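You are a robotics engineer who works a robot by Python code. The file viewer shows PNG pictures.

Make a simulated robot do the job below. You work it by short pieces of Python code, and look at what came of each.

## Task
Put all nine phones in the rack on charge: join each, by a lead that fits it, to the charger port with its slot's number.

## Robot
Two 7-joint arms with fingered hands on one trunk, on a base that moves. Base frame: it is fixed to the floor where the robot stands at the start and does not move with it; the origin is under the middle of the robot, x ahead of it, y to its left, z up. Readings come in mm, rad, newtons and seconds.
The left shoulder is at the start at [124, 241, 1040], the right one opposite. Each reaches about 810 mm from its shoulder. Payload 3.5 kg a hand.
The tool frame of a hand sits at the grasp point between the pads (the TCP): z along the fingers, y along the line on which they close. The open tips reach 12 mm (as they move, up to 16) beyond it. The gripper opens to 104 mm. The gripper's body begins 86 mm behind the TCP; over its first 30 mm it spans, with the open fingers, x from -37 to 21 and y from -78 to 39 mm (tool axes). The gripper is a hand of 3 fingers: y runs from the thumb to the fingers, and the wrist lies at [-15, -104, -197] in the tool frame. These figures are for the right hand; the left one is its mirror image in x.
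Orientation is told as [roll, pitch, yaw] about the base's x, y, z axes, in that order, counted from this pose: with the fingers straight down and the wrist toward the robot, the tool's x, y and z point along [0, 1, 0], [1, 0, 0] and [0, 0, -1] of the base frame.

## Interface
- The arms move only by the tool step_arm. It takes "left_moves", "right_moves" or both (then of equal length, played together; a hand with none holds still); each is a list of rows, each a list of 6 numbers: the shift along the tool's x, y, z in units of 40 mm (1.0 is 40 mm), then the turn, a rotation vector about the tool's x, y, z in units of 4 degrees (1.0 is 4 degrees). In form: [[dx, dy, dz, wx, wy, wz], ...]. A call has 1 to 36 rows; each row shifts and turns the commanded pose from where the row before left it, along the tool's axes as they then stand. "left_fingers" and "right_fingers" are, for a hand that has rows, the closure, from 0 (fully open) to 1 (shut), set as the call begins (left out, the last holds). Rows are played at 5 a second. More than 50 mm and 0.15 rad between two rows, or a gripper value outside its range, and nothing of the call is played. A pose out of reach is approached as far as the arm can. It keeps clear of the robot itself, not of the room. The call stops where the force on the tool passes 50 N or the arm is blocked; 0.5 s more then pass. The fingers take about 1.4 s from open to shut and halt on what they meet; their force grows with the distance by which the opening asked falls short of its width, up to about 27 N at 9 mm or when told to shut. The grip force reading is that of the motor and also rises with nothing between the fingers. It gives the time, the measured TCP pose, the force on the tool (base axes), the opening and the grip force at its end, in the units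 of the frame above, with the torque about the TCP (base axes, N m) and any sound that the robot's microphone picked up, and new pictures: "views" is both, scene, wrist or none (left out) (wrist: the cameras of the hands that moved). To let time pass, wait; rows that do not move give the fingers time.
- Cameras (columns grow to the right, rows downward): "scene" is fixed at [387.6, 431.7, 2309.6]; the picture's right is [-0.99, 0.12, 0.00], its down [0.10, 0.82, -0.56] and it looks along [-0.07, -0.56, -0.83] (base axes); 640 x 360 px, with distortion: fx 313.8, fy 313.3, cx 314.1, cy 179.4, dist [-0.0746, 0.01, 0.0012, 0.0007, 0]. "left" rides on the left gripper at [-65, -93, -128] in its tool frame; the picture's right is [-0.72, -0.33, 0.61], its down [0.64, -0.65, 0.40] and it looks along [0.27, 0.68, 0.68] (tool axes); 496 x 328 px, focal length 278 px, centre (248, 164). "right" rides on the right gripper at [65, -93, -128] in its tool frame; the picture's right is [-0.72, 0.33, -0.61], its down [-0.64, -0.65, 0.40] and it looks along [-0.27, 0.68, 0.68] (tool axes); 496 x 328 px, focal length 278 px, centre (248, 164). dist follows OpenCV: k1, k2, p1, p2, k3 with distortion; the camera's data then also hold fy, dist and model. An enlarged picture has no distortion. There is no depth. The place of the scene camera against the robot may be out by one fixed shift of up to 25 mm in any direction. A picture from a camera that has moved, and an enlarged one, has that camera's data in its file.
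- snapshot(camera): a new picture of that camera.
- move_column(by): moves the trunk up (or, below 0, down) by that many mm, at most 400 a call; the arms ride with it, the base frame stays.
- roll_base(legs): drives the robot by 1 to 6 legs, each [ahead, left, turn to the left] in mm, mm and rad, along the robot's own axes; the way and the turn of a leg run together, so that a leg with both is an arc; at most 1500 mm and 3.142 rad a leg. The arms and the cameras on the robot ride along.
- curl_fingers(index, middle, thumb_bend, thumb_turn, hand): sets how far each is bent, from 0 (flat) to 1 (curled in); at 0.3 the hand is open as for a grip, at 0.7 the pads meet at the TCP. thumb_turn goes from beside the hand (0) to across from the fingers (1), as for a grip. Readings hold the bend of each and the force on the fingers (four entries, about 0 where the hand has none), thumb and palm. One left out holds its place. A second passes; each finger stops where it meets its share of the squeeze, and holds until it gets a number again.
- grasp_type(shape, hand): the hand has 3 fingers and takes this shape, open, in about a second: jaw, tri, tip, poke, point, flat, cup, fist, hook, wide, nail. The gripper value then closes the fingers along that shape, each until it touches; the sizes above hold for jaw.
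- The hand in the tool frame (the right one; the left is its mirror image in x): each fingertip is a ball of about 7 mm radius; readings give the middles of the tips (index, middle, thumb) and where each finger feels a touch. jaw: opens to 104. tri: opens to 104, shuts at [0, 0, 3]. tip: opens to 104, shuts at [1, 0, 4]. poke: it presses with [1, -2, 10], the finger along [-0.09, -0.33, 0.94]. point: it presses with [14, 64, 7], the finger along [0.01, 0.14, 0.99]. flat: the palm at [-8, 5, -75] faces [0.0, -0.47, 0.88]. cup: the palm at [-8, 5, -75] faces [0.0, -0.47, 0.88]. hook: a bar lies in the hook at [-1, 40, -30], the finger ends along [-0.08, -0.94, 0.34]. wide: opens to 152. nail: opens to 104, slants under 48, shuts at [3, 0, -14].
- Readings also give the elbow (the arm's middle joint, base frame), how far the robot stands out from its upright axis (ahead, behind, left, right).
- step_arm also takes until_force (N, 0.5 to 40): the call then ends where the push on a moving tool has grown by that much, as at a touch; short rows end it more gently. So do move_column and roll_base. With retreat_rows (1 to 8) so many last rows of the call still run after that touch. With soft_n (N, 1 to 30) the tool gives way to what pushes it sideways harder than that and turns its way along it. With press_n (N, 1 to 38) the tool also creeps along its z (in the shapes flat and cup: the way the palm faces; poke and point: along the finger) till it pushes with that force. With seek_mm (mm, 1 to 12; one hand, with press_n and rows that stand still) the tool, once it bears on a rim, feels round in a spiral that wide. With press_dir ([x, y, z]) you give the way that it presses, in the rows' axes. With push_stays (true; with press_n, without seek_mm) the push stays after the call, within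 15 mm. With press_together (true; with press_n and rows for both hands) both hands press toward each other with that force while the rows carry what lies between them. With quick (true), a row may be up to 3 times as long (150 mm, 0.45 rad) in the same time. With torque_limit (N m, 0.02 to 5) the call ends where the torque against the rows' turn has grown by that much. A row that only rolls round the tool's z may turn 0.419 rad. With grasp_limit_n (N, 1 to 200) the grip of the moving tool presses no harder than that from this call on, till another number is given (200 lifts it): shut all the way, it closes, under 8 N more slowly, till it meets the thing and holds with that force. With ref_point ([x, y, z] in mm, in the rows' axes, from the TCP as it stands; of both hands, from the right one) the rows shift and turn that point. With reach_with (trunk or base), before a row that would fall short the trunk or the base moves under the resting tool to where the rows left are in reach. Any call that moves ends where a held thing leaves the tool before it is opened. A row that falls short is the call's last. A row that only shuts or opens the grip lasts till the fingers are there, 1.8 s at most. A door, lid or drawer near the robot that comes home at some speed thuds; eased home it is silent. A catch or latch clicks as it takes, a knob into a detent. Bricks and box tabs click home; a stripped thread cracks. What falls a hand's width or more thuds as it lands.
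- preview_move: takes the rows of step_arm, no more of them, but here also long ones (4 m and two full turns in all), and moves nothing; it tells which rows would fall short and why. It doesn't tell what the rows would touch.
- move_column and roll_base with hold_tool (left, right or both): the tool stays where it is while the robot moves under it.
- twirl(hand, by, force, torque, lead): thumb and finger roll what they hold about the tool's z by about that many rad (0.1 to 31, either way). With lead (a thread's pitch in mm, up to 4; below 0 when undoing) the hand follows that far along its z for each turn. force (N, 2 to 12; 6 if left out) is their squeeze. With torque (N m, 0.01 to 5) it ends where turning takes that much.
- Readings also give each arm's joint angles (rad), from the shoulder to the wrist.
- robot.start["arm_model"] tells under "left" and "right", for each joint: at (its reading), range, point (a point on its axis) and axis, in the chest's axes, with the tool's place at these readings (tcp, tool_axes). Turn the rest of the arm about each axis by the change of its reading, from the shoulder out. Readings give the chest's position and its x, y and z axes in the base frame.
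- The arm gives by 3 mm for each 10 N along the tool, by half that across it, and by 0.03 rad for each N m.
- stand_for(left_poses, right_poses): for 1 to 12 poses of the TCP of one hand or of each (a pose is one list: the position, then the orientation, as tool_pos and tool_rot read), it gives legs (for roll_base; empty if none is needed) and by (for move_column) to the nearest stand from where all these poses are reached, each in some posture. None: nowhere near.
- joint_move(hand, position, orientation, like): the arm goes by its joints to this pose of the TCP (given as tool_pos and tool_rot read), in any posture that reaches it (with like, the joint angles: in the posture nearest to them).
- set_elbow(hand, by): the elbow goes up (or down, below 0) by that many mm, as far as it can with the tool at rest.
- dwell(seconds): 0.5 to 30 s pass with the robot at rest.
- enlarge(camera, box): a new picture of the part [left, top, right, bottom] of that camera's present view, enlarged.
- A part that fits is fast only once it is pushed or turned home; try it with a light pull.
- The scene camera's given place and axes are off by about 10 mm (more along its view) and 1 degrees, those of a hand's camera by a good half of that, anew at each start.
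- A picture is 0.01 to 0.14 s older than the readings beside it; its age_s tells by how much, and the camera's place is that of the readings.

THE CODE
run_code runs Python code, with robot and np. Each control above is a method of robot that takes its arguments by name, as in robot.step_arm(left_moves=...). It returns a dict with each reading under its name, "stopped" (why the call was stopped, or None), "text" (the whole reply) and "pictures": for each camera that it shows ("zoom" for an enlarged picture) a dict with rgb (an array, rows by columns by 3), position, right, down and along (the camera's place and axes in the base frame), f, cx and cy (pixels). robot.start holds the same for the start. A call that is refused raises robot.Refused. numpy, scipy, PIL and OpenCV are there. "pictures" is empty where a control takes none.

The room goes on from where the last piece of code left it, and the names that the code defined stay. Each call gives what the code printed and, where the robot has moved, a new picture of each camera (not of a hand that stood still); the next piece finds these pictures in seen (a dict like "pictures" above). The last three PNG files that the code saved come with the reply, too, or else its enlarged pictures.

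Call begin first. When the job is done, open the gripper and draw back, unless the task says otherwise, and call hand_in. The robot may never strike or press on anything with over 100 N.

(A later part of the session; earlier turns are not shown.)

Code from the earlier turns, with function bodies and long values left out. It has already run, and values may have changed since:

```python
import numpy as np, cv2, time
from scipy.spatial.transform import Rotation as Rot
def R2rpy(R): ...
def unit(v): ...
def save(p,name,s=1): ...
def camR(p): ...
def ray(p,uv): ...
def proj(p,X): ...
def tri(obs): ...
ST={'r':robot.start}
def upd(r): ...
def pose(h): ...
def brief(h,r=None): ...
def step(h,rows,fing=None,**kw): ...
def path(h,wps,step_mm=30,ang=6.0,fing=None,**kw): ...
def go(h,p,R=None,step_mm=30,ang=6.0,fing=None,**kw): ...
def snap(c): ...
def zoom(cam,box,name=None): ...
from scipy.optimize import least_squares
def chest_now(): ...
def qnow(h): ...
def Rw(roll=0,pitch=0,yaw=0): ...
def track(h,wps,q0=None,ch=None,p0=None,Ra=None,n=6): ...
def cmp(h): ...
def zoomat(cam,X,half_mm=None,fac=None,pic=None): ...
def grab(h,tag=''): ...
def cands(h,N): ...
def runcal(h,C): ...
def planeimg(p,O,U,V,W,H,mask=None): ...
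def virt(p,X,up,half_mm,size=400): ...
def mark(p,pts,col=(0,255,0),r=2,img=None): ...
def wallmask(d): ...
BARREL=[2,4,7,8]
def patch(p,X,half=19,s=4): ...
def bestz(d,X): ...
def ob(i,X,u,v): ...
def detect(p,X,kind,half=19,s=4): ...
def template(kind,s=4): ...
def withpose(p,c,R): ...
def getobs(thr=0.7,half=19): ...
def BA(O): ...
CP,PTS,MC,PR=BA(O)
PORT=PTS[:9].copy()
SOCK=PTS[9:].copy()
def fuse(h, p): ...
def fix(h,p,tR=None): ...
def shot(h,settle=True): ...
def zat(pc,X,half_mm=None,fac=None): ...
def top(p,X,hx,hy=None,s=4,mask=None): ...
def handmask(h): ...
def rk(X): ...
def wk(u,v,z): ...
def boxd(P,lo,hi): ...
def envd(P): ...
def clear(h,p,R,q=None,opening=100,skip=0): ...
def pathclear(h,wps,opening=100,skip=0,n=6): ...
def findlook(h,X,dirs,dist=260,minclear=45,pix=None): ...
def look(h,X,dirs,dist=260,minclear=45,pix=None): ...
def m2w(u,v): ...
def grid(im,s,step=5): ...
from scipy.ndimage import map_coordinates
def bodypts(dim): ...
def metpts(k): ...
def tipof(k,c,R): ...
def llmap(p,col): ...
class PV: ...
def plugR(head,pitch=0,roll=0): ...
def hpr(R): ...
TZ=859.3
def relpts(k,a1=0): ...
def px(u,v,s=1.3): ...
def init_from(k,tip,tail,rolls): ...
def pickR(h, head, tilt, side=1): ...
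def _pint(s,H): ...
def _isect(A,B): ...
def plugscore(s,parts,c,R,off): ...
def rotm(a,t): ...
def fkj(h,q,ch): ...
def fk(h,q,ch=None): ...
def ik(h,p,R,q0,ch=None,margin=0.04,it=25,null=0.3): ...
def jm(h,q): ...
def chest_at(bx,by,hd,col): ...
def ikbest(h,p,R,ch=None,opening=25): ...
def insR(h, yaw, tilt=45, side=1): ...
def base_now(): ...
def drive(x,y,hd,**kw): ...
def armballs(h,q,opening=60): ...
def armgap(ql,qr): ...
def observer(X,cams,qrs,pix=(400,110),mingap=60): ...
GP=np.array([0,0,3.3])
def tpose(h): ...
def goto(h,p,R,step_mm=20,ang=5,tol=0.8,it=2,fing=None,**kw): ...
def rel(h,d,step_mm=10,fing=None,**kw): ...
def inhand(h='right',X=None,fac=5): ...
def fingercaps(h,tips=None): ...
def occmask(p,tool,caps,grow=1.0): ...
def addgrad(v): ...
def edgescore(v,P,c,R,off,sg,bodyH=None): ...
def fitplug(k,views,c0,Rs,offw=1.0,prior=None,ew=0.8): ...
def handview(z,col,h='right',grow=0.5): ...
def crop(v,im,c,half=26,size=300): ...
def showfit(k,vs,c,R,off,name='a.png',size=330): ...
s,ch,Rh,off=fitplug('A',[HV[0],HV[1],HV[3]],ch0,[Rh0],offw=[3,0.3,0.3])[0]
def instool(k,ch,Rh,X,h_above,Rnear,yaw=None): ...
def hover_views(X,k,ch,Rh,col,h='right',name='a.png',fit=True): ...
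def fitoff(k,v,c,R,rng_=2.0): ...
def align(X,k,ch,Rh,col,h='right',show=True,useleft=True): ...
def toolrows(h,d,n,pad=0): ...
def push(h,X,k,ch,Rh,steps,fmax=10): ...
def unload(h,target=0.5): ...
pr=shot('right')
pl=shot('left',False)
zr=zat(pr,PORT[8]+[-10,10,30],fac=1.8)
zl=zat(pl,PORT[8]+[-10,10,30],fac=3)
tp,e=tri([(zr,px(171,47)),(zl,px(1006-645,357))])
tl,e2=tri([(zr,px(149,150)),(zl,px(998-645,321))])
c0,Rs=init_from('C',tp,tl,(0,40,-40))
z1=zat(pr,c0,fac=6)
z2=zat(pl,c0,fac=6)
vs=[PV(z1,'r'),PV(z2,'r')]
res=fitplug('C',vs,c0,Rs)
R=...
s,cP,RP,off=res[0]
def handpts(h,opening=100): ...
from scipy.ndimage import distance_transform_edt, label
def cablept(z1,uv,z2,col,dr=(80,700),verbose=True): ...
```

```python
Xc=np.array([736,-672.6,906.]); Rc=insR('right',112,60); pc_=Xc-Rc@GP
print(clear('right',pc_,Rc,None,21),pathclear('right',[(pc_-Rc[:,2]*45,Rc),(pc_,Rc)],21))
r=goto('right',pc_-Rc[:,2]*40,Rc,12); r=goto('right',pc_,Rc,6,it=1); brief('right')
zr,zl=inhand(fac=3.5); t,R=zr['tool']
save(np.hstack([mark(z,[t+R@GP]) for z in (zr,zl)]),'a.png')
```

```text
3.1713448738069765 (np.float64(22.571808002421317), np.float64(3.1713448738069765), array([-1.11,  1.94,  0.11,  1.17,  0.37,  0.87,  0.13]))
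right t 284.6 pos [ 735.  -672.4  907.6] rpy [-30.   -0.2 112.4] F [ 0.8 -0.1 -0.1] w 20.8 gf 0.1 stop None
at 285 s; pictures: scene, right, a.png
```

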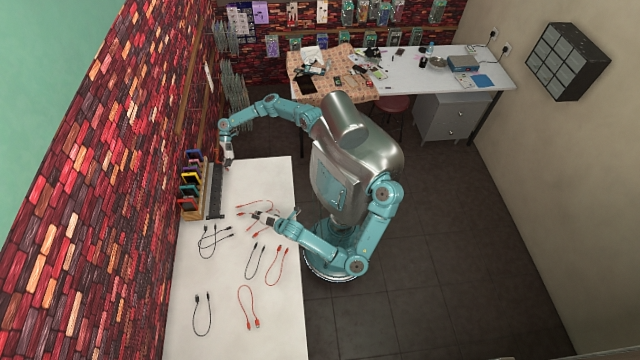

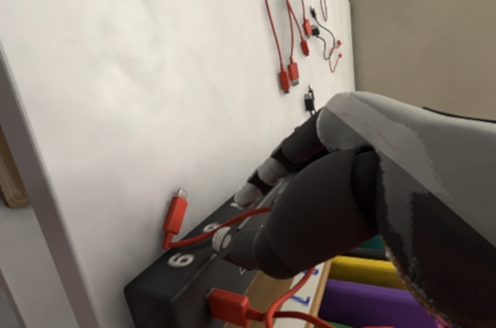

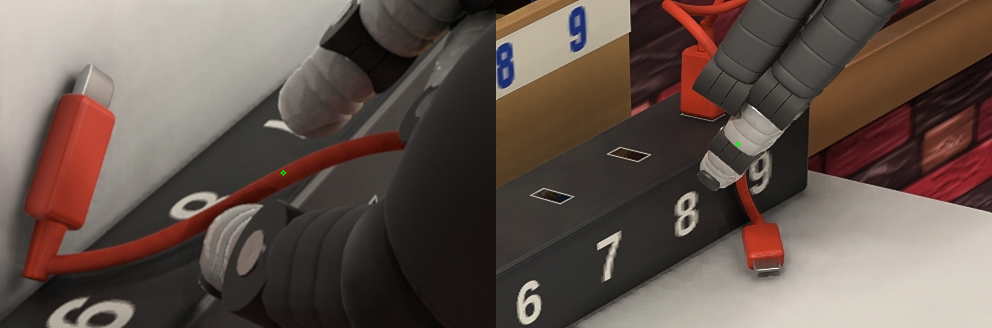

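```python
r=step('right',[[0.0]*6]*4,1.0,grasp_limit_n=8); brief('right'); print(r['right_finger forces'])
t,R=pose('right')
r=path('right',[(t+[-20,5,15],R),(t+[-90,50,45],R)],8); brief('right'); print(r['right_finger forces'])
pr=shot('right'); pl=shot('left',False); X=pose('right')[0]+[15,0,-25]
zr=zat(pr,X,fac=2); zl=zat(pl,X,fac=2.5)
save(np.hstack([zr['rgb'],zl['rgb']]),'a.png')
```

```text
right t 287.2 pos [ 734.7 -672.3  907.8] rpy [-30.   -0.2 112.4] F [-0.3 -0.2  0.6] w 0.0 gf 7.6 stop None
[0.0, 0.1, 0.0, 0.0, 0.1, 0.0]
right t 290.8 pos [ 644.1 -623.4  953.7] rpy [-30.1  -0.1 112.2] F [ 0.3 -0.6 -0.9] w 0.0 gf 7.8 stop None
[0.1, 0.1, 0.1, 0.0, 0.1, 0.0]
at 292 s; pictures: scene, right, a.png
```

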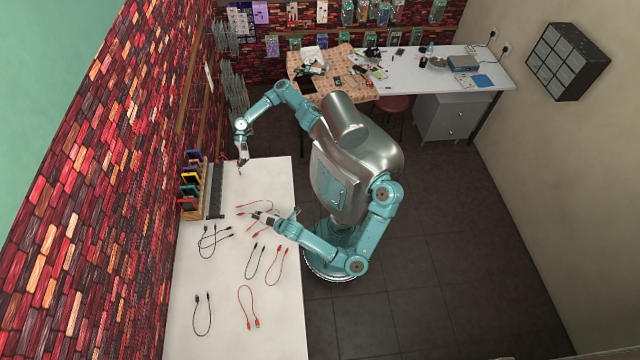

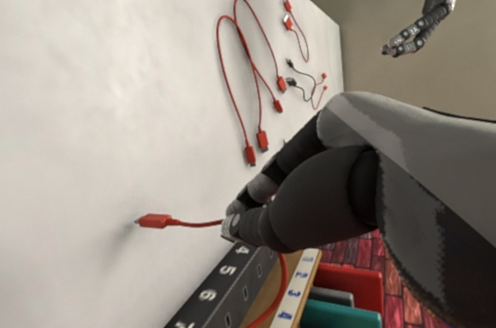

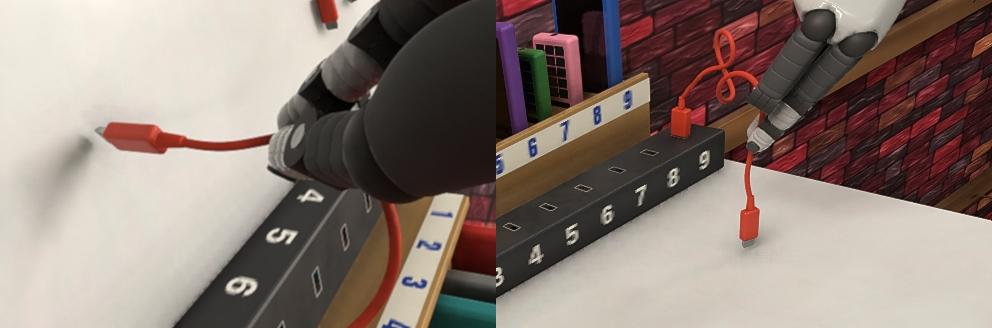

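```python
t,R=pose('right')
r=upd(robot.set_elbow(hand='right',by=-80)); print(qnow('right'),r['right_elbow'])
R2=insR('right',112,45)
wps=[(np.array([635,-575,953.]),R),(np.array([635,-575,940.]),R),(np.array([637,-605,915.]),R2),(np.array([640,-632,885.]),R2)]
print(pathclear('right',wps,10))
r=path('right',wps,6,3); brief('right')
z0=zat(shot('left'),[640,-610,880],fac=3)
r=step('right',[[0.0]*6]*4,0.75); r=rel('right',-R2[:,2]*50,8); r=rel('right',[-30,-10,40],15)
pr=shot('right'); pl=shot('left',False); X=np.array([650,-610,880.])
zr=zat(pr,X,fac=2); zl=zat(pl,X,fac=3)
save(np.hstack([z0['rgb'],zr['rgb'],zl['rgb']]),'a.png')
```

```text
[-0.47  1.02  0.51  1.78 -1.35  1.14  1.27] [341.1, -847.1, 1141.9]
(np.float64(3.15585193873871e-06), np.float64(14.578679656440386), array([-0.48,  0.75,  0.48,  1.67, -1.33,  1.  ,  0.8 ]))
right t 300.7 pos [ 641.7 -633.6  882.5] rpy [-44.6   0.2 111.8] F [-0.5  0.2  0.1] w 0.0 gf 8.0 stop None
at 306 s; pictures: scene, right, a.png
```

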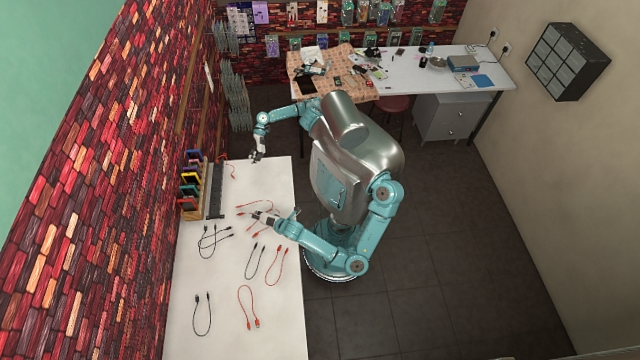

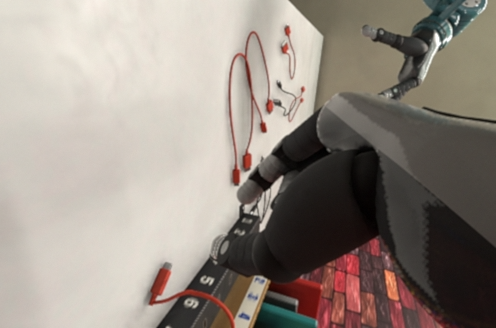

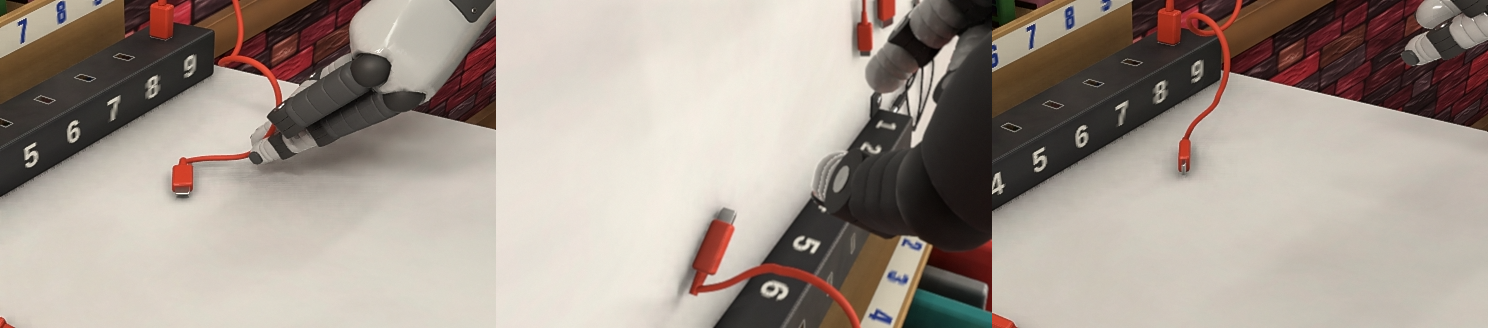

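```python
tp,e=tri([(zr,(728-496,211)),(zl,(1184-992,172))]); tl,e2=tri([(zr,(697-496,291)),(zl,(1186-992,138))]); print(tp,tl,e,e2)
c0,Rs=init_from('C',tp,tl,(90,))
z1=zat(pr,c0,fac=6); z2=zat(pl,c0,fac=6); vs=[PV(z1,'r'),PV(z2,'r')]
s,cP,RP,off=fitplug('C',vs,c0,Rs)[0]; print(s,cP,hpr(RP),off.ravel()); showfit('C',vs,cP,RP,off); print(rk(cP))
for uv in [(725-496,283),(750-496,272),(775-496,268),(810-496,280)]: cablept(zr,uv,zl,'r',dr=(180,300))
for tilt in (10,25,35):
    Rg=pickR('right',hpr(RP)[0],tilt); pg=np.r_[cP[:2],TZ+11]-Rg@GP; H=handpts('right',24); d=envd(H[:,:3]@Rg.T+pg)-H[:,3]; print(tilt,np.round(d).min(),ikbest('right',pg,Rg),pathclear('right',[(pg+[0,0,70],Rg),(pg,Rg)],24))
```

```text
[ 685.69 -605.87  865.2 ] [ 708.02 -636.28  868.07] [0.32 0.32] [0.37 0.37]
-481.72270232869215 [ 696.44 -620.01  866.26] [126.92   0.34  87.41] [-0.05 -0.09  0.   -0.13]
[ -80.28 -223.44  866.26]
[230. 284.] [([621.5, -692.0, 928.8], np.float64(15.5)), ([652.7, -668.9, 910.4], np.float64(19.5)), ([699.8, -634.1, 882.6], np.float64(5.5))]
[256. 274.] [([619.9, -686.8, 934.7], np.float64(14.0)), ([651.9, -661.7, 917.0], np.float64(26.75)), ([687.0, -634.0, 897.6], np.float64(5.25))]
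[280. 268.] [([619.6, -683.0, 940.2], np.float64(13.75)), ([646.4, -661.0, 926.4], np.float64(15.5)), ([681.2, -632.5, 908.6], np.float64(3.75))]
[310. 276.] [([616.8, -684.4, 951.1], np.float64(0.5)), ([635.5, -669.1, 942.9], np.float64(30.0)), ([669.4, -641.2, 927.9], np.float64(27.25))]
10 2.0 (np.float64(0.9896707894154397), array([-0.13,  1.07,  0.02,  1.52,  1.44, -0.78, -0.31])) (np.float64(0.05024627150864477), np.float64(2.2954423259036503), array([-0.09,  0.89,  0.19,  1.52, -1.86,  0.96,  2.78]))
25 2.0 (np.float64(1.0406485880265062), array([ 0.03,  1.01, -0.02,  1.24,  1.78, -0.97, -0.57])) (np.float64(0.016975212147725863), np.float64(2.271892336110909), array([ 0.06,  1.12, -0.21,  1.24, -1.17,  0.85,  2.53]))
35 -1.0 (np.float64(0.8723968541504643), array([ 0.19,  0.96, -0.08,  1.  ,  1.92, -1.13, -0.69])) (np.float64(0.009442499908148175), np.float64(-1.4515093028603872), array([ 0.21,  1.04, -0.24,  1.  , -1.06,  1.06,  2.41]))
at 306 s; pictures: a.png
```

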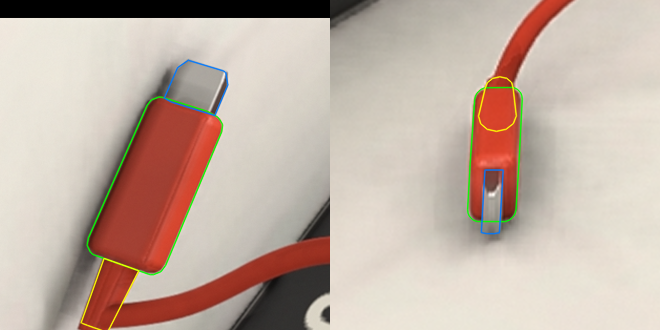

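```python
Rg=pickR('right',hpr(RP)[0],28)
r=go('right',[560,-680,1090]); 
def jmove(h,p,R,like):
    r=upd(robot.joint_move(hand=h,position=[float(x) for x in p],orientation=[float(x) for x in R2rpy(R)],like=[float(x) for x in like])); print('jm',r['stopped'],qnow(h)); return r
b=ikbest('right',np.array([570,-690,1080.]),Rg); print(b)
q,e=ik('right',np.array([570,-690,1080.]),Rg,[0.03,1.01,-0.02,1.24,1.78,-0.97,-0.57]); print(q,e)
r=jmove('right',[570,-690,1080],Rg,q); brief('right')
```

```text
(np.float64(0.480437385368223), array([-0.67,  0.88,  1.16,  1.91,  1.82, -1.5 , -0.18]))
[-0.72  0.9   1.17  1.91  1.85 -1.46 -0.19] 0.028661275852156904
jm None [-0.69  0.89  1.16  1.91  1.83 -1.48 -0.19]
right t 312.5 pos [ 570.  -689.  1080.4] rpy [28.  -0.2 36.9] F [0.3 0.  0.9] w 26.0 gf 0.1 stop None
at 313 s; pictures: scene, right
```

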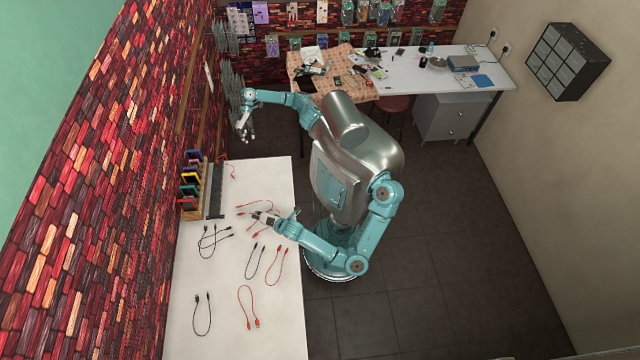

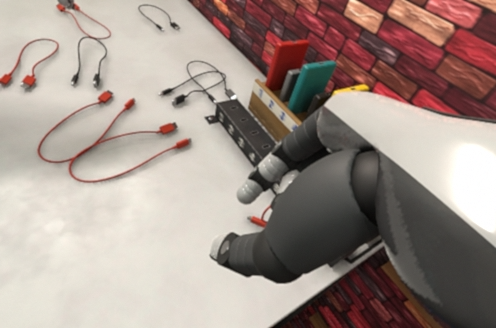

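```python
# scene camera calibration from sockets and known plugs
zs1=zoom('scene',[165,140,275,230])
print(zs1['f'])
# coarse: known correspondences from the start pictures
corr=[(z2_,uv,X) for z2_,uv,X in []]
save(mark(zs1,PTS),'a.png',1.5)
zs2=zoom('scene',[235,235,300,285]); 
known=[np.array([470.2,-171.6,867]),np.array([435.7,-155.2,866.8]),np.array([580.8,-198,867.8]),np.array([543.6,-180.3,864.8])]
save(mark(zs2,known),'b.png')
```

```text
1224.6
at 313 s; pictures: a.png, b.png
```

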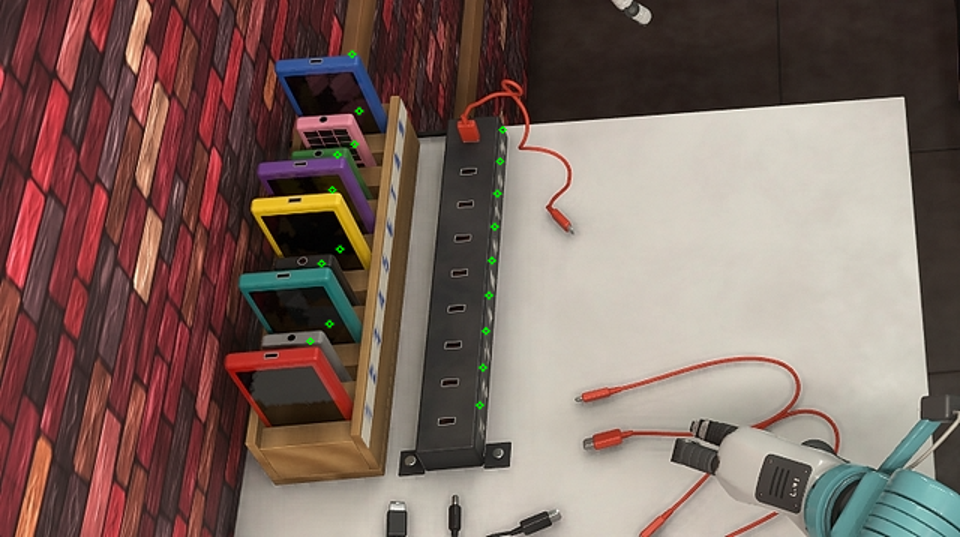

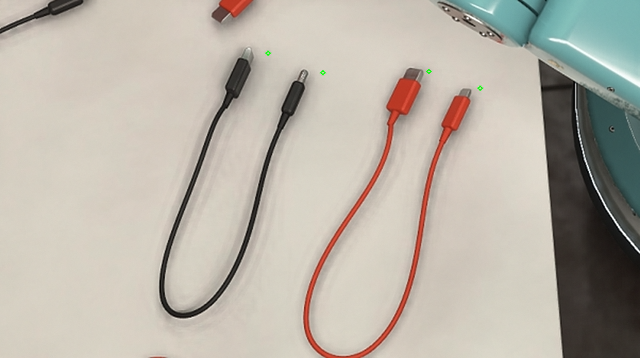

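```python
ob=[(zs1,np.array(uv)/1.5,PORT[i]) for i,uv in enumerate([(447,421),(449.5,382.5),(453,345),(456,309),(459,273),(462.5,238),(465.5,204),(468,171.5)])]
ob+=[(zs1,np.array(uv)/1.5,SOCK[i]) for i,uv in [(0,(271,355.5)),(1,(291,338)),(2,(283,275)),(3,(303,261)),(4,(294,200)),(5,(300,163)),(7,(323,119.5)),(8,(316,61))]]
ob+=[(zs2,np.array(uv,float),X) for uv,X in zip([(404,96),(456,113),(238,78),(293,97)],known)]+[(zs1,np.array((562,219))/1.5,cP)]
c_s=np.array(zs1['position']); R_s=camR(zs1)
def sfit(ob):
    f=lambda x: np.r_[np.concatenate([(proj(withpose(z,c_s+x[:3],R_s@Rot.from_rotvec(x[3:]/1000).as_matrix()),X)-uv)/z['f']*1500 for z,uv,X in ob]),x[:3]/25,x[3:]/20]
    s=least_squares(f,np.zeros(6)); print(s.x,np.abs(s.fun[:-6]).max(),np.std(s.fun[:-6])); return (c_s+s.x[:3],R_s@Rot.from_rotvec(s.x[3:]/1000).as_matrix())
SC=sfit(ob)
lib14=r'''
def sshot(): 
    q=withpose(snap('scene'),*SC); q['h']='scene'; q['tool']=None; return q
def szoom(X,half=120):
    return zat(sshot(),X,half_mm=half)
def carve(views,col,lo,hi,res=1.5,excl=None):
    g=np.stack(np.meshgrid(*[np.arange(a,b,res) for a,b in zip(lo,hi)],indexing='ij'),-1).reshape(-1,3)
    for z in views:
        L=cv2.dilate((llmap(z,col)>0).astype(np.uint8),np.ones((3,3)))
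        uv=proj(z,g); H,W=L.shape; ok=(uv[:,0]>=0)&(uv[:,0]<W)&(uv[:,1]>=0)&(uv[:,1]<H)
        g=g[ok]; uv=uv[ok]; g=g[L[uv[:,1].astype(int),uv[:,0].astype(int)]>0]
    return g[envd(g)>0.5] if len(g) else g
def plot3(P,extra=[],name='b.png',lo=(-160,-380,850),hi=(160,-60,1130),s=1.4):
    ims=[]; Q=rk(P) if len(P) else np.zeros((0,3))
    for ax,sg in (((1,0),(-1,-1)),((0,2),(1,-1)),((1,2),(-1,-1))):
        im=np.full((int(320*s),int(320*s),3),255,np.uint8)
        def pp(q): return tuple(int(((q[a]-lo[a]) if g>0 else (hi[a]-q[a]))*s) for a,g in zip(ax,sg))
        bx=[((-25,-330,TZ),(25,26,897.3)),((52,-335,TZ),(155,30,937))]+[((105-(23 if i+1 in BARREL else 36),-38*i-7,937),(105+(23 if i+1 in BARREL else 36),-38*i+7,SOCK[i][2])) for i in range(9)]
        for a,b in bx: cv2.rectangle(im,pp(a),pp(b),(150,150,150),1)
        for X in extra:
            for x in X: cv2.circle(im,pp(rk(x[:3])),int(x[3]*s),(0,150,255),1)
        for q in Q: cv2.circle(im,pp(q),1,(220,0,0),-1)
        ims.append(im)
    im=np.hstack(ims)
    if name: save(im,name)
    return im
def hballs(h,p,R,op):
    H=handpts(h,op); return np.c_[H[:,:3]@R.T+p,H[:,3]]
def cablegap(P,h,p,R,op):
    B=hballs(h,p,R,op); return (np.linalg.norm(P[:,None]-B[None,:,:3],axis=2)-B[None,:,3]).min()
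'''
open('lib14.py','w').write(lib14); exec(lib14)
Xm=np.array([720,-670,910.])
pr=look('right',Xm,[(-0.7,-0.5,1),(-0.5,-0.8,1),(-0.9,0,1)],330,minclear=90)
v1=zat(pr,Xm,half_mm=90); v2=zat(shot('left'),Xm,half_mm=90); v3=szoom(Xm,90)
CAB=carve([v1,v2,v3],'r',(620,-780,860),(830,-590,1040)); print(len(CAB))
save(np.hstack([v1['rgb'],v2['rgb'],v3['rgb'][:328]]),'a.png')
pg=np.r_[cP[:2],TZ+10.8]-Rg@GP
plot3(CAB,[hballs('right',pg,Rg,24)])
CABf=CAB[np.linalg.norm(CAB-cP,axis=1)>16]
for op in (20,30,45): print(op,[round(cablegap(CABf,'right',pg-Rg[:,2]*d,Rg,op),1) for d in range(0,121,15)])
```

```text
[  2.74 -16.15 -33.28   8.81  12.6    2.5 ] 1.1398956715789053 0.39373398491021994
11951
20 [np.float64(-22.7), np.float64(-31.2), np.float64(-26.0), np.float64(-14.3), np.float64(-13.7), np.float64(-10.8), np.float64(-7.7), np.float64(-2.4), np.float64(1.9)]
30 [np.float64(-22.7), np.float64(-31.2), np.float64(-26.0), np.float64(-14.3), np.float64(-13.7), np.float64(-10.8), np.float64(-8.2), np.float64(-4.8), np.float64(-1.8)]
45 [np.float64(-22.7), np.float64(-31.2), np.float64(-26.0), np.float64(-14.3), np.float64(-13.7), np.float64(-10.8), np.float64(-7.4), np.float64(-4.8), np.float64(-4.4)]
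at 316 s; pictures: scene, right, a.png, b.png
```

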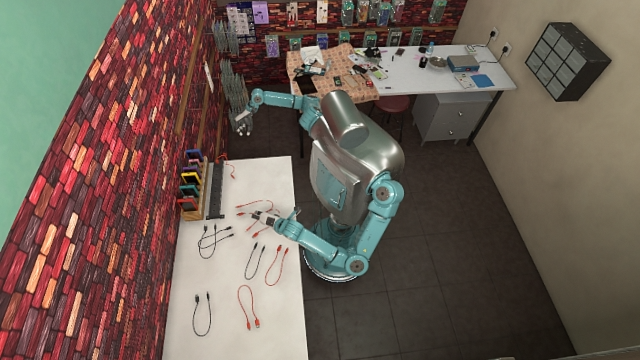

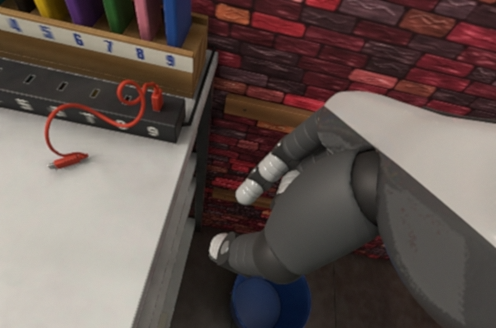

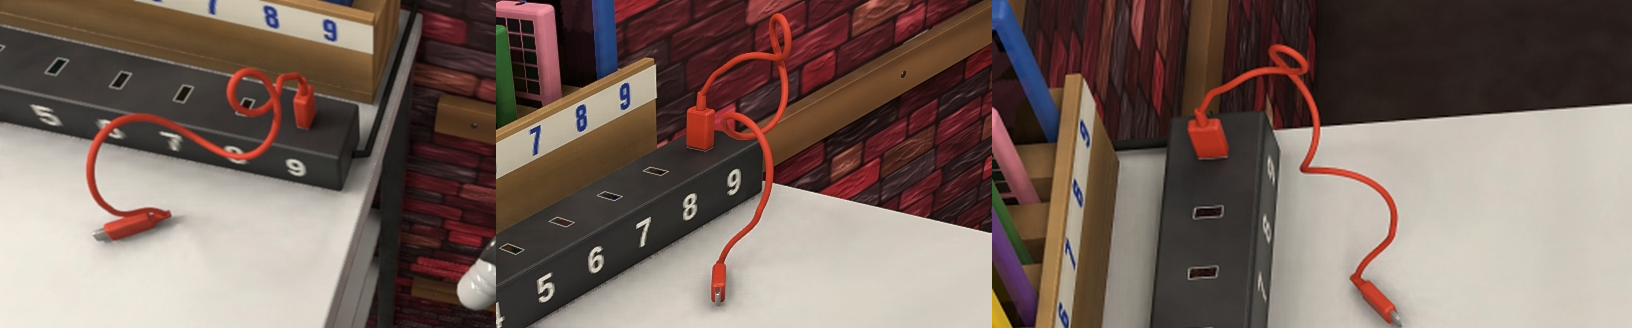

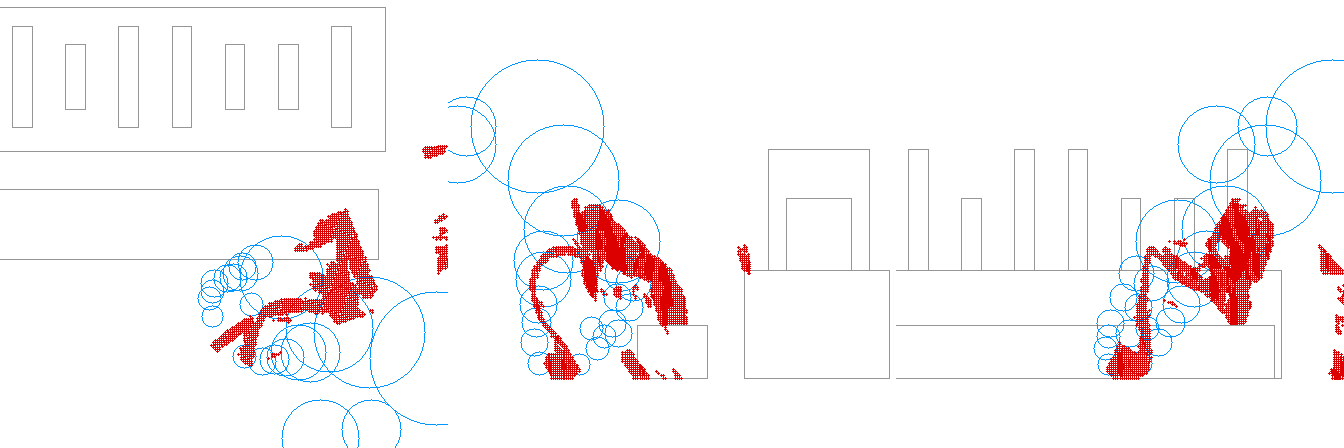

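```python
def cableat(P,X,r=6):
    for _ in range(3):
        Q=P[np.linalg.norm(P-X,axis=1)<r]; X=Q.mean(0)
    Q=P[np.linalg.norm(P-X,axis=1)<r+3]; d=np.linalg.svd(Q-Q.mean(0))[2][0]; return X,d*np.sign(d[2])
Xc,dc=cableat(CAB,np.array([682,-632.5,907.])); print(Xc,dc)
for yaw in (90,110,130,150):
  for tilt in (55,65):
    Rc=insR('right',yaw,tilt); pc_=Xc-Rc@GP
    print(yaw,tilt,np.round(Rc.T@dc,2),[round(float(cablegap(CAB,'right',pc_-Rc[:,2]*d,Rc,24)),1) for d in (0,15,30,45,60)],round(clear('right',pc_,Rc,None,24)),pathclear('right',[(pc_-Rc[:,2]*80,Rc),(pc_,Rc)],24))
```

```text
[ 681.86 -631.9   906.12] [-0.36 -0.    0.93]
90 55 [-0.24 -0.   -0.97] [-1.5, -1.2, 9.4, 17.6, 28.7] 38 (np.float64(0.008897135195041468), np.float64(38.065148598361475), array([-0.43,  0.86,  0.42,  1.8 ,  1.45, -0.81, -1.58]))
90 65 [-0.07 -0.   -1.  ] [-1.5, -2.3, 7.0, 13.4, 23.9] 38 (np.float64(0.006894059286812965), np.float64(38.09129532118561), array([-0.34,  0.98,  0.34,  1.71,  1.54, -0.93, -1.47]))
110 55 [-0.26  0.12 -0.96] [0.3, -4.0, 9.8, 17.6, 28.1] 38 (np.float64(0.005038938146681342), np.float64(38.065148598361475), array([-0.24,  0.86,  0.41,  1.57,  1.68, -1.17, -2.05]))
110 65 [-0.09  0.12 -0.99] [0.3, -3.3, 8.2, 12.7, 22.8] 38 (np.float64(0.004197243156625635), np.float64(38.09129532118561), array([-0.14,  0.99,  0.25,  1.5 ,  1.72, -1.22, -1.9 ]))
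130 55 [-0.31  0.23 -0.92] [1.1, -3.0, 8.4, 17.1, 27.1] 38 (np.float64(0.0036682577273345262), np.float64(38.065148598361475), array([-0.  ,  0.93,  0.24,  1.31,  1.78, -1.46, -2.39]))
130 65 [-0.14  0.23 -0.96] [-0.3, -0.8, 9.1, 12.2, 21.1] 38 (np.float64(0.00448607809137734), np.float64(38.09129532118561), array([ 0.14,  1.02,  0.03,  1.26,  1.78, -1.49, -2.25]))
150 55 [-0.38  0.31 -0.87] [-13.2, -9.9, -4.2, 3.1, 9.1] 38 (np.float64(0.06340573190164801), np.float64(23.758248691175325), array([ 0.36,  1.04, -0.22,  1.  ,  1.9 , -1.66, -2.75]))
150 65 [-0.23  0.31 -0.92] [-10.9, -9.7, -4.3, 3.1, 9.2] 38 (np.float64(0.0919119561849086), np.float64(24.65808821437487), array([ 0.53,  1.08, -0.46,  1.  ,  1.89, -1.66, -2.61]))
at 316 s; pictures: none, as the robot has not moved
```

```python
Rc=insR('right',112,65); pc_=Xc-Rc@GP
print(pathclear('right',[(np.array([560,-680,1010.]),Rc),(pc_-Rc[:,2]*70,Rc)],24))
r=path('right',[(np.array([560,-680,1010.]),Rc)],25,fing=0.76)
r=goto('right',pc_-Rc[:,2]*45,Rc,20); r=goto('right',pc_,Rc,6,it=1); brief('right'); print(qnow('right'))
zr,zl=inhand(fac=3.5); t,R=zr['tool']; im0=mark(zr,[t+R@GP,Xc])
r=step('right',[[0.0]*6]*4,1.0,grasp_limit_n=10); brief('right'); print(r['right_finger forces'])
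zr2,zl2=inhand(fac=3.5)
r=rel('right',[-5,3,25],5); print(r['right_finger forces'])
zl3=zat(shot('left'),Xc,fac=3)
save(np.hstack([im0,zr2['rgb'],zl3['rgb']]),'a.png')
```

```text
(np.float64(0.009147521624463984), np.float64(101.53284041375116), array([-0.34,  1.02,  0.53,  1.7 ,  1.76, -1.33, -1.8 ]))
right t 327.5 pos [ 680.5 -632.2  908.8] rpy [-25.2  -0.1 112. ] F [-0.2  0.9 -0.5] w 25.4 gf 0.0 stop None
[-0.11  0.97  0.26  1.47  1.71 -1.27 -1.94]
right t 330.1 pos [ 680.5 -632.   908.8] rpy [-25.2  -0.1 112. ] F [-0.4 -0.9  0.6] w 0.1 gf 9.6 stop None
[0.1, 0.0, 0.0, 0.0, 0.0, 0.1]
[0.0, 0.0, 0.0, 0.0, 0.1, 0.0]
at 333 s; pictures: scene, right, a.png
```

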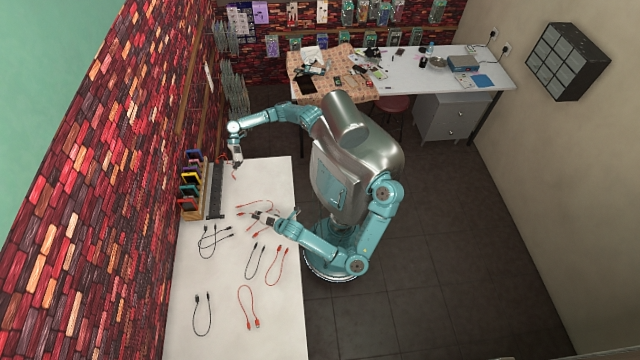

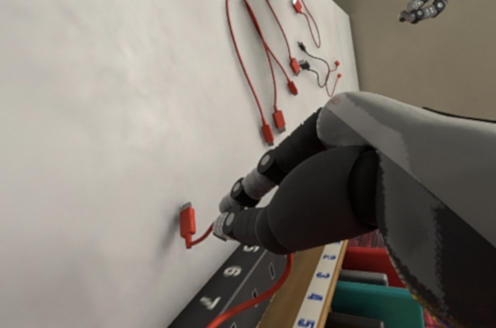

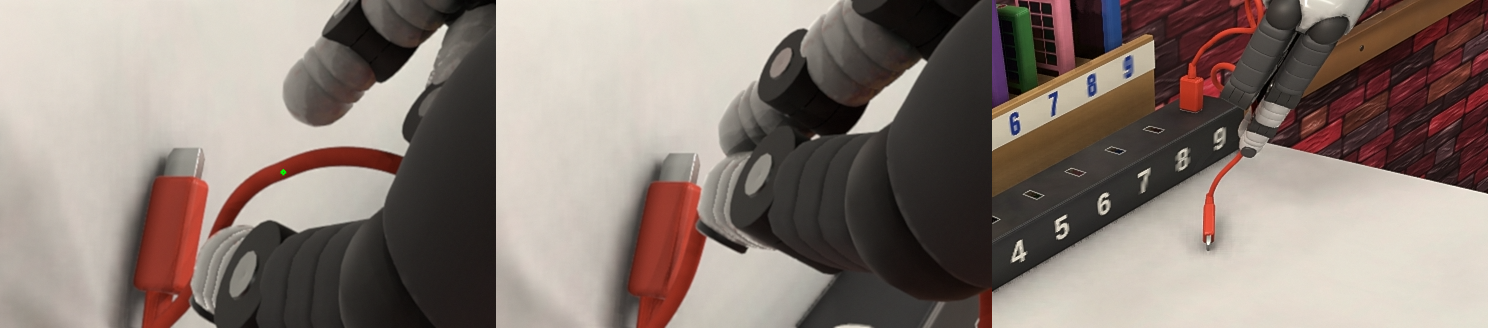

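```python
r=go('right',[660,-615,1005],None,8); brief('right')
zl3=zat(shot('left'),[670,-630,950],fac=2.5)
def inbase(p,R):
    b=base_now(); Z=rotm([0,0,1],b[2]); return np.r_[b[:2],0]+Z@np.array(p,float),Z@R
pL,RL=inbase([400,380,1150],Rw(-25,-15,-10)); print(pathclear('left',[(pL,RL)]))
r=go('left',pL,RL); r=upd(robot.grasp_type(shape='tip',hand='left'))
for by in (-450,-520,-600,-680):
    ch_=chest_at(105,by,0,380); q=qnow('right'); 
    for a in np.linspace(0,1,6): q,e=ik('right',*pose('right'),q,chest_at(105,-400+(by+400)*a,0.5*(1-a),380))
    print(by,round(e,1),q,ikbest('left',np.array([660,-615,925.]),insR('left',-105,45),ch_))
save(zl3,'a.png')
```

```text
right t 335.3 pos [ 658.5 -614.6 1004.4] rpy [-25.2  -0.1 112. ] F [ 0.4 -0.8 -0.3] w 0.1 gf 9.8 stop None
(np.float64(0.051224070084950696), np.float64(170.85156639201796), array([-0.3 ,  1.1 ,  0.76,  2.07,  1.69, -1.13,  0.11]))
-450 0.0 [ 0.96  0.53 -0.66  1.32  1.5  -1.42 -1.65] (np.float64(0.3528207010973522), array([ 1.16, -0.05, -1.54,  1.01,  1.09, -0.39, -0.99]))
-520 0.0 [ 0.99  0.41 -0.73  1.33  1.42 -1.36 -1.53] (np.float64(0.5889035585837434), array([ 1.17,  0.19, -1.56,  1.25,  1.08, -0.39, -0.96]))
-600 0.0 [ 1.04  0.24 -0.81  1.26  1.32 -1.29 -1.43] (np.float64(0.822213834790143), array([ 1.16,  0.42, -1.55,  1.42,  1.24, -0.37, -1.13]))
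-680 0.0 [ 1.1   0.05 -0.88  1.1   1.25 -1.22 -1.38] (np.float64(0.9870542536875924), array([ 1.18,  0.63, -1.58,  1.5 ,  1.59, -0.33, -1.48]))
at 341 s; pictures: scene, right, left, a.png
```

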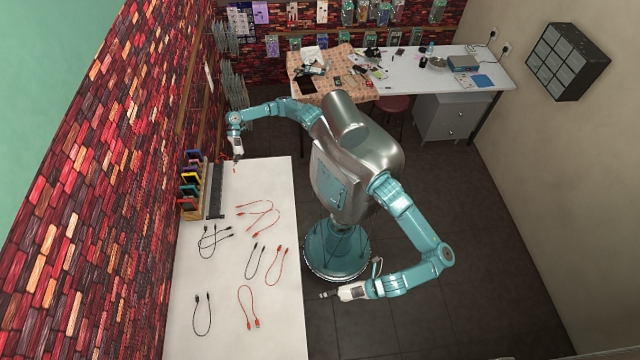

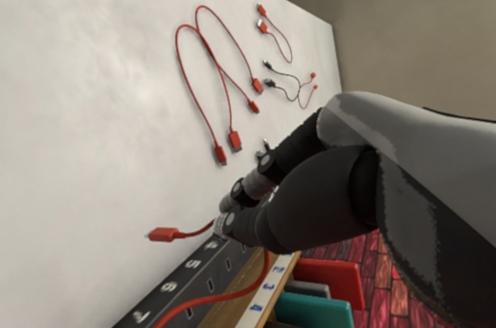

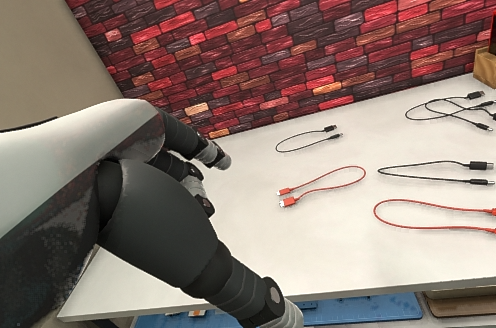

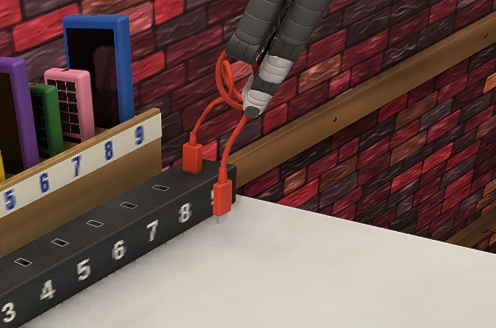

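```python
t0_=pose('right')[0]
drive(105,-560,0.0,hold_tool='right'); brief('right'); brief('left'); print(qnow('right'))
Xp=np.array([668,-610,930.])
o=[]
for cam in [(480,-400,1080),(520,-350,1100),(450,-450,1100)]:
    o+=observer(Xp,[cam],[qnow('right')],pix=(380,130),mingap=30)
o.sort(key=lambda a:-a[0])
for a in o[:5]: print(round(a[0],2),round(a[1]),a[2],np.degrees(R2rpy(a[3])),a[4],a[5])
```

```text
base [101.1, -560.0, 0.005] None
right t 351.2 pos [ 658.8 -607.6 1006.2] rpy [-24.6   0.  112.6] F [-0.7 -0.4 -0.2] w 0.1 gf 9.5 stop None
left t 351.2 pos [ 500.  -178.  1149.7] rpy [-25.2 -15.   -9.3] F [ 0.4 -0.1  0. ] w 98.0 gf 0.0 stop None
[ 0.99  0.28 -0.7   1.29  1.31 -1.38 -1.49]
0.89 148 [ 631.08 -403.13  973.7 ] [-33.43 -11.53 -19.21] (520, -350, 1100) 0
0.89 124 [ 659.45 -411.5  1011.21] [ -9.73 -24.67 -41.8 ] (520, -350, 1100) 30
0.82 162 [ 590.26 -410.95  950.13] [-50.44   8.22  -3.63] (520, -350, 1100) -30
0.81 93 [ 667.78 -433.83 1052.61] [ 19.11 -26.82 -69.63] (520, -350, 1100) 60
0.68 54 [ 653.84 -464.13 1086.81] [ 45.15 -16.99 -94.61] (520, -350, 1100) 90
at 351 s; pictures: scene, right, left
```

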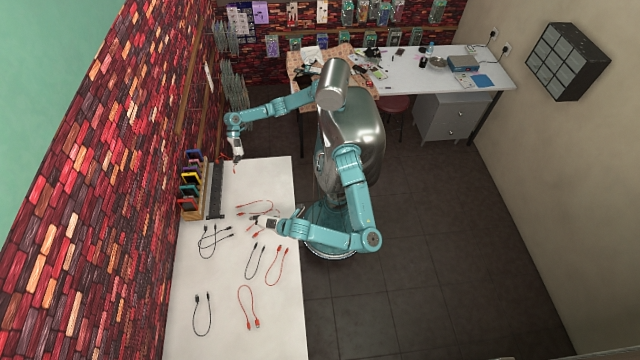

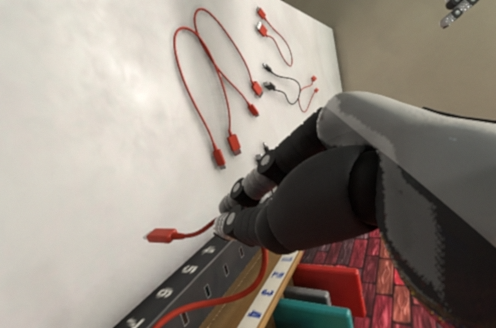

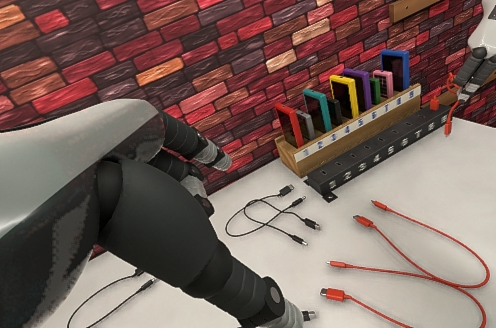

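```python
r=go('left',o[1][2],o[1][3],fing=0.75)
def dangle(k,col,holder='right',X0=None,rolls=(0,45,90,135),show='a.png'):
    t,R=pose(holder); X0=t+[0,0,-80] if X0 is None else X0
    pr=shot('right'); pl=shot('left',False)
    v=[zat(pr,X0,half_mm=60),zat(pl,X0,half_mm=60),szoom(X0,80)]
    P=carve(v[:2] if col=='k' else v,col,np.maximum(X0-[50,50,50],[0,-2000,TZ+3]),X0+[50,50,45],1.0)
    from scipy.spatial import cKDTree
    cnt=np.array([len(a) for a in cKDTree(P).query_ball_point(P,7)]) if len(P)<30000 else None
    X=P[cnt.argmax()]
    for _ in range(3): X=P[np.linalg.norm(P-X,axis=1)<13].mean(0)
    Q=P[np.linalg.norm(P-X,axis=1)<17]; a=np.linalg.svd(Q-Q.mean(0),full_matrices=False)[2][0]; a*=-np.sign(a[2])
    vs=[PV(zat(pr,X,fac=6),col),PV(zat(pl,X,fac=6),col)]
    w=unit(np.cross([0,1,0],a)); Rb=np.array([a,w,np.cross(a,w)]).T
    res=fitplug(k,vs,X,[Rb@rotm([1,0,0],np.radians(r)) for r in rolls])
    for s,c,R,off in res: print(round(s,1),c,'axis',R[:,0],'thick dir',round(np.degrees(np.arctan2(R[1,2],R[0,2]))%180),off.ravel())
    s,c,R,off=res[0]; showfit(k,vs,c,R,off,show); return c,R,vs
cP,RP,vs=dangle('C','r')
```

```text
-431.4 [ 674.92 -607.07  932.18] axis [ 0. -0. -1.] thick dir 5 [-0.18 -0.05 -0.1  -0.06]
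-372.8 [ 674.89 -606.58  932.58] axis [ 0.    0.04 -1.  ] thick dir 51 [-0.25 -0.02 -0.15 -0.16]
-357.2 [ 674.86 -607.73  934.6 ] axis [ 0.01 -0.06 -1.  ] thick dir 122 [ 0.09 -0.04  0.01 -0.07]
-356.7 [ 674.97 -607.59  934.65] axis [ 0.02 -0.04 -1.  ] thick dir 122 [ 0.05 -0.04 -0.04 -0.1 ]
at 356 s; pictures: scene, left, a.png
```

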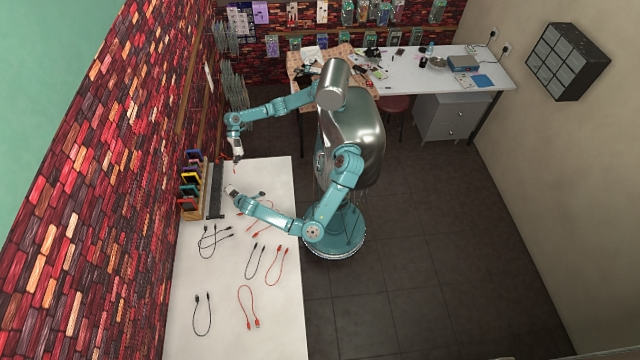

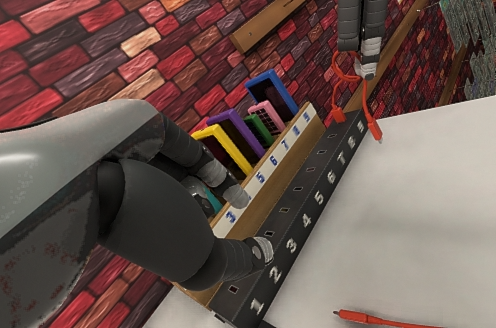

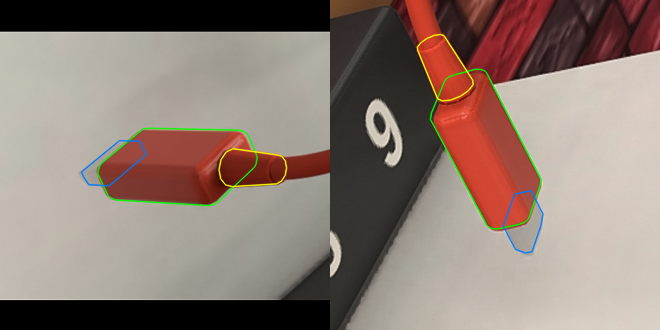

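```python
GPL=np.array([0,0,3.3])
def takeR(h,a,heading_y,ang):
    # tool pose for a hanging plug with axis a, pinch axis toward heading_y, angle ang between tool z and the plug axis
    y=np.array([np.cos(np.radians(heading_y)),np.sin(np.radians(heading_y)),0]); y=unit(y-a*(y@a)); s=1 if h=='right' else -1
    x=s*a*np.sin(np.radians(ang))+np.cross(y,a)*np.cos(np.radians(ang)); return np.array([x,y,np.cross(x,y)]).T
def armgap(ql,qr,ol=26,orr=5):
    A,a=armballs('left',ql,ol); B,b=armballs('right',qr,orr)
    return (np.linalg.norm(A[:,None]-B[None],axis=2)-a[:,None]-b[None]).min()
print(np.degrees(R2rpy(takeR('left',np.array([0,0,-1.]),-90,45))))
t,R=pose('right')
for dy in (25,40,55):
    Z=rotm([0,0,1],np.radians(dy)); pR=cP+Z@(t-cP); RR=Z@R; qr,e=track('right',[(pR,RR)])
    RL=takeR('left',RP[:,0],-175+dy,45); pL=cP-RL@GPL; e2,cl,ql=pathclear('left',[(pL-RL[:,2]*70,RL),(pL,RL)],26)
    print(dy,round(e,1),qr,'|',round(e2,1),round(cl),ql,round(armgap(ql,qr)))
```

```text
[ 45.   0. -90.]
25 0.0 [ 1.18  0.18 -0.77  0.85  1.51 -1.62 -2.04] | 83.5 61 [ 1.23 -0.14 -0.89  0.19  1.76 -1.39 -2.84] 14
40 2.2 [ 1.4  -0.02 -0.89  0.27  1.57 -1.76 -2.53] | 0.0 64 [ 1.03  0.05 -0.86  0.76  1.63 -1.15 -2.38] 7
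55 30.6 [ 1.34  0.09 -0.95  0.57  1.59 -1.89 -2.55] | 0.0 64 [ 0.93  0.17 -0.95  1.11  1.46 -0.88 -1.95] 4
at 356 s; pictures: none, as the robot has not moved
```

```python
def balls_at(h,p,R,op):
    H=handpts(h,op); return H[:,:3]@R.T+p,H[:,3]
def handgap(pL,RL,pR,RR,ol=26,orr=5):
    A,a=balls_at('left',pL,RL,ol); B,b=balls_at('right',pR,RR,orr); D=np.linalg.norm(A[:,None]-B[None],axis=2)-a[:,None]-b[None]
    return D.min(),np.unravel_index(D.argmin(),D.shape)
Xh=np.array([660,-610,932.])
for dy in (30,45):
  for tR in (40,50,65):
    for aL in (45,55):
        RR=insR('right',112+dy,tR); pR=Xh+rotm([0,0,1],np.radians(dy))@(t-cP); RL=takeR('left',RP[:,0],-175+dy,aL)
        out=[]
        for by,hd in ((-560,0),(-480,0),(-560,0.2),(-640,0.2),(-640,0.4)):
            ch_=chest_at(102,by,hd,380); qr,e=ik('right',pR,RR,qnow('right'),ch_); qr,e=ik('right',pR,RR,qr,ch_); ql,e2=ik('left',Xh,RL,[0.93,0.17,-0.95,1.11,1.46,-0.88,-1.95],ch_);ql,e2=ik('left',Xh,RL,ql,ch_)
            out.append('%s/%s'%('%.2f'%jm('right',qr) if e<1 else '--','%.2f'%jm('left',ql) if e2<1 else '--'))
        print(dy,tR,aL,round(handgap(Xh-RL@GPL,RL,pR,RR)[0]),out)
```

```text
30 40 45 7 ['0.56/0.38', '0.46/--', '0.64/--', '0.71/--', '0.81/--']
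30 40 55 20 ['0.56/0.25', '0.46/--', '0.64/--', '0.71/--', '0.81/--']
30 50 45 7 ['0.47/0.38', '0.40/--', '0.53/--', '0.60/--', '0.67/--']
30 50 55 20 ['0.47/0.25', '0.40/--', '0.53/--', '0.60/--', '0.67/--']
30 65 45 8 ['0.36/0.38', '0.29/--', '0.38/--', '0.44/--', '0.47/--']
30 65 55 21 ['0.36/0.25', '0.29/--', '0.38/--', '0.44/--', '0.47/--']
45 40 45 7 ['0.32/0.54', '0.21/0.31', '0.39/0.11', '0.47/0.37', '0.55/--']
45 40 55 20 ['0.32/0.59', '0.21/0.38', '0.39/0.24', '0.47/0.37', '0.55/--']
45 50 45 7 ['0.28/0.54', '0.19/0.31', '0.34/0.11', '0.41/0.37', '0.46/--']
45 50 55 20 ['0.28/0.59', '0.19/0.38', '0.34/0.24', '0.41/0.37', '0.46/--']
45 65 45 8 ['0.21/0.54', '0.13/0.31', '0.24/0.11', '0.30/0.37', '0.33/--']
45 65 55 21 ['0.21/0.59', '0.13/0.38', '0.24/0.24', '0.30/0.37', '0.33/--']
at 356 s; pictures: none, as the robot has not moved
```

```python
RR=insR('right',112+45,45); pR=Xh+rotm([0,0,1],np.radians(45))@(t-cP)
print(pR,pathclear('right',[(pR,RR)],5))
r=go('right',pR,RR,6,2.5); brief('right'); print(qnow('right'))
r=upd(robot.dwell(seconds=2))
cP,RP,vs=dangle('C','r',rolls=(45,90,135))
```

```text
[ 648.98 -621.77 1006.22] (np.float64(0.022364383149714326), np.float64(44.2380595369998), array([ 1.14,  0.22, -0.72,  0.78,  1.69, -1.7 , -2.6 ]))
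right t 360.9 pos [ 648.1 -620.4 1004.2] rpy [-44.4  -0.2 157.2] F [0.2 0.1 0.6] w 0.1 gf 9.8 stop None
[ 1.12  0.2  -0.65  0.77  1.62 -1.74 -2.6 ]
-409.2 [ 663.8  -601.62  934.16] axis [-0.  0. -1.] thick dir 7 [-0.05 -0.09 -0.13 -0.06]
-409.2 [ 663.76 -601.57  934.18] axis [-0. -0. -1.] thick dir 7 [-0.09 -0.06 -0.15 -0.08]
-408.8 [ 663.75 -601.47  934.54] axis [-0.    0.01 -1.  ] thick dir 7 [-0.14 -0.07 -0.05 -0.01]
at 364 s; pictures: scene, right, a.png
```

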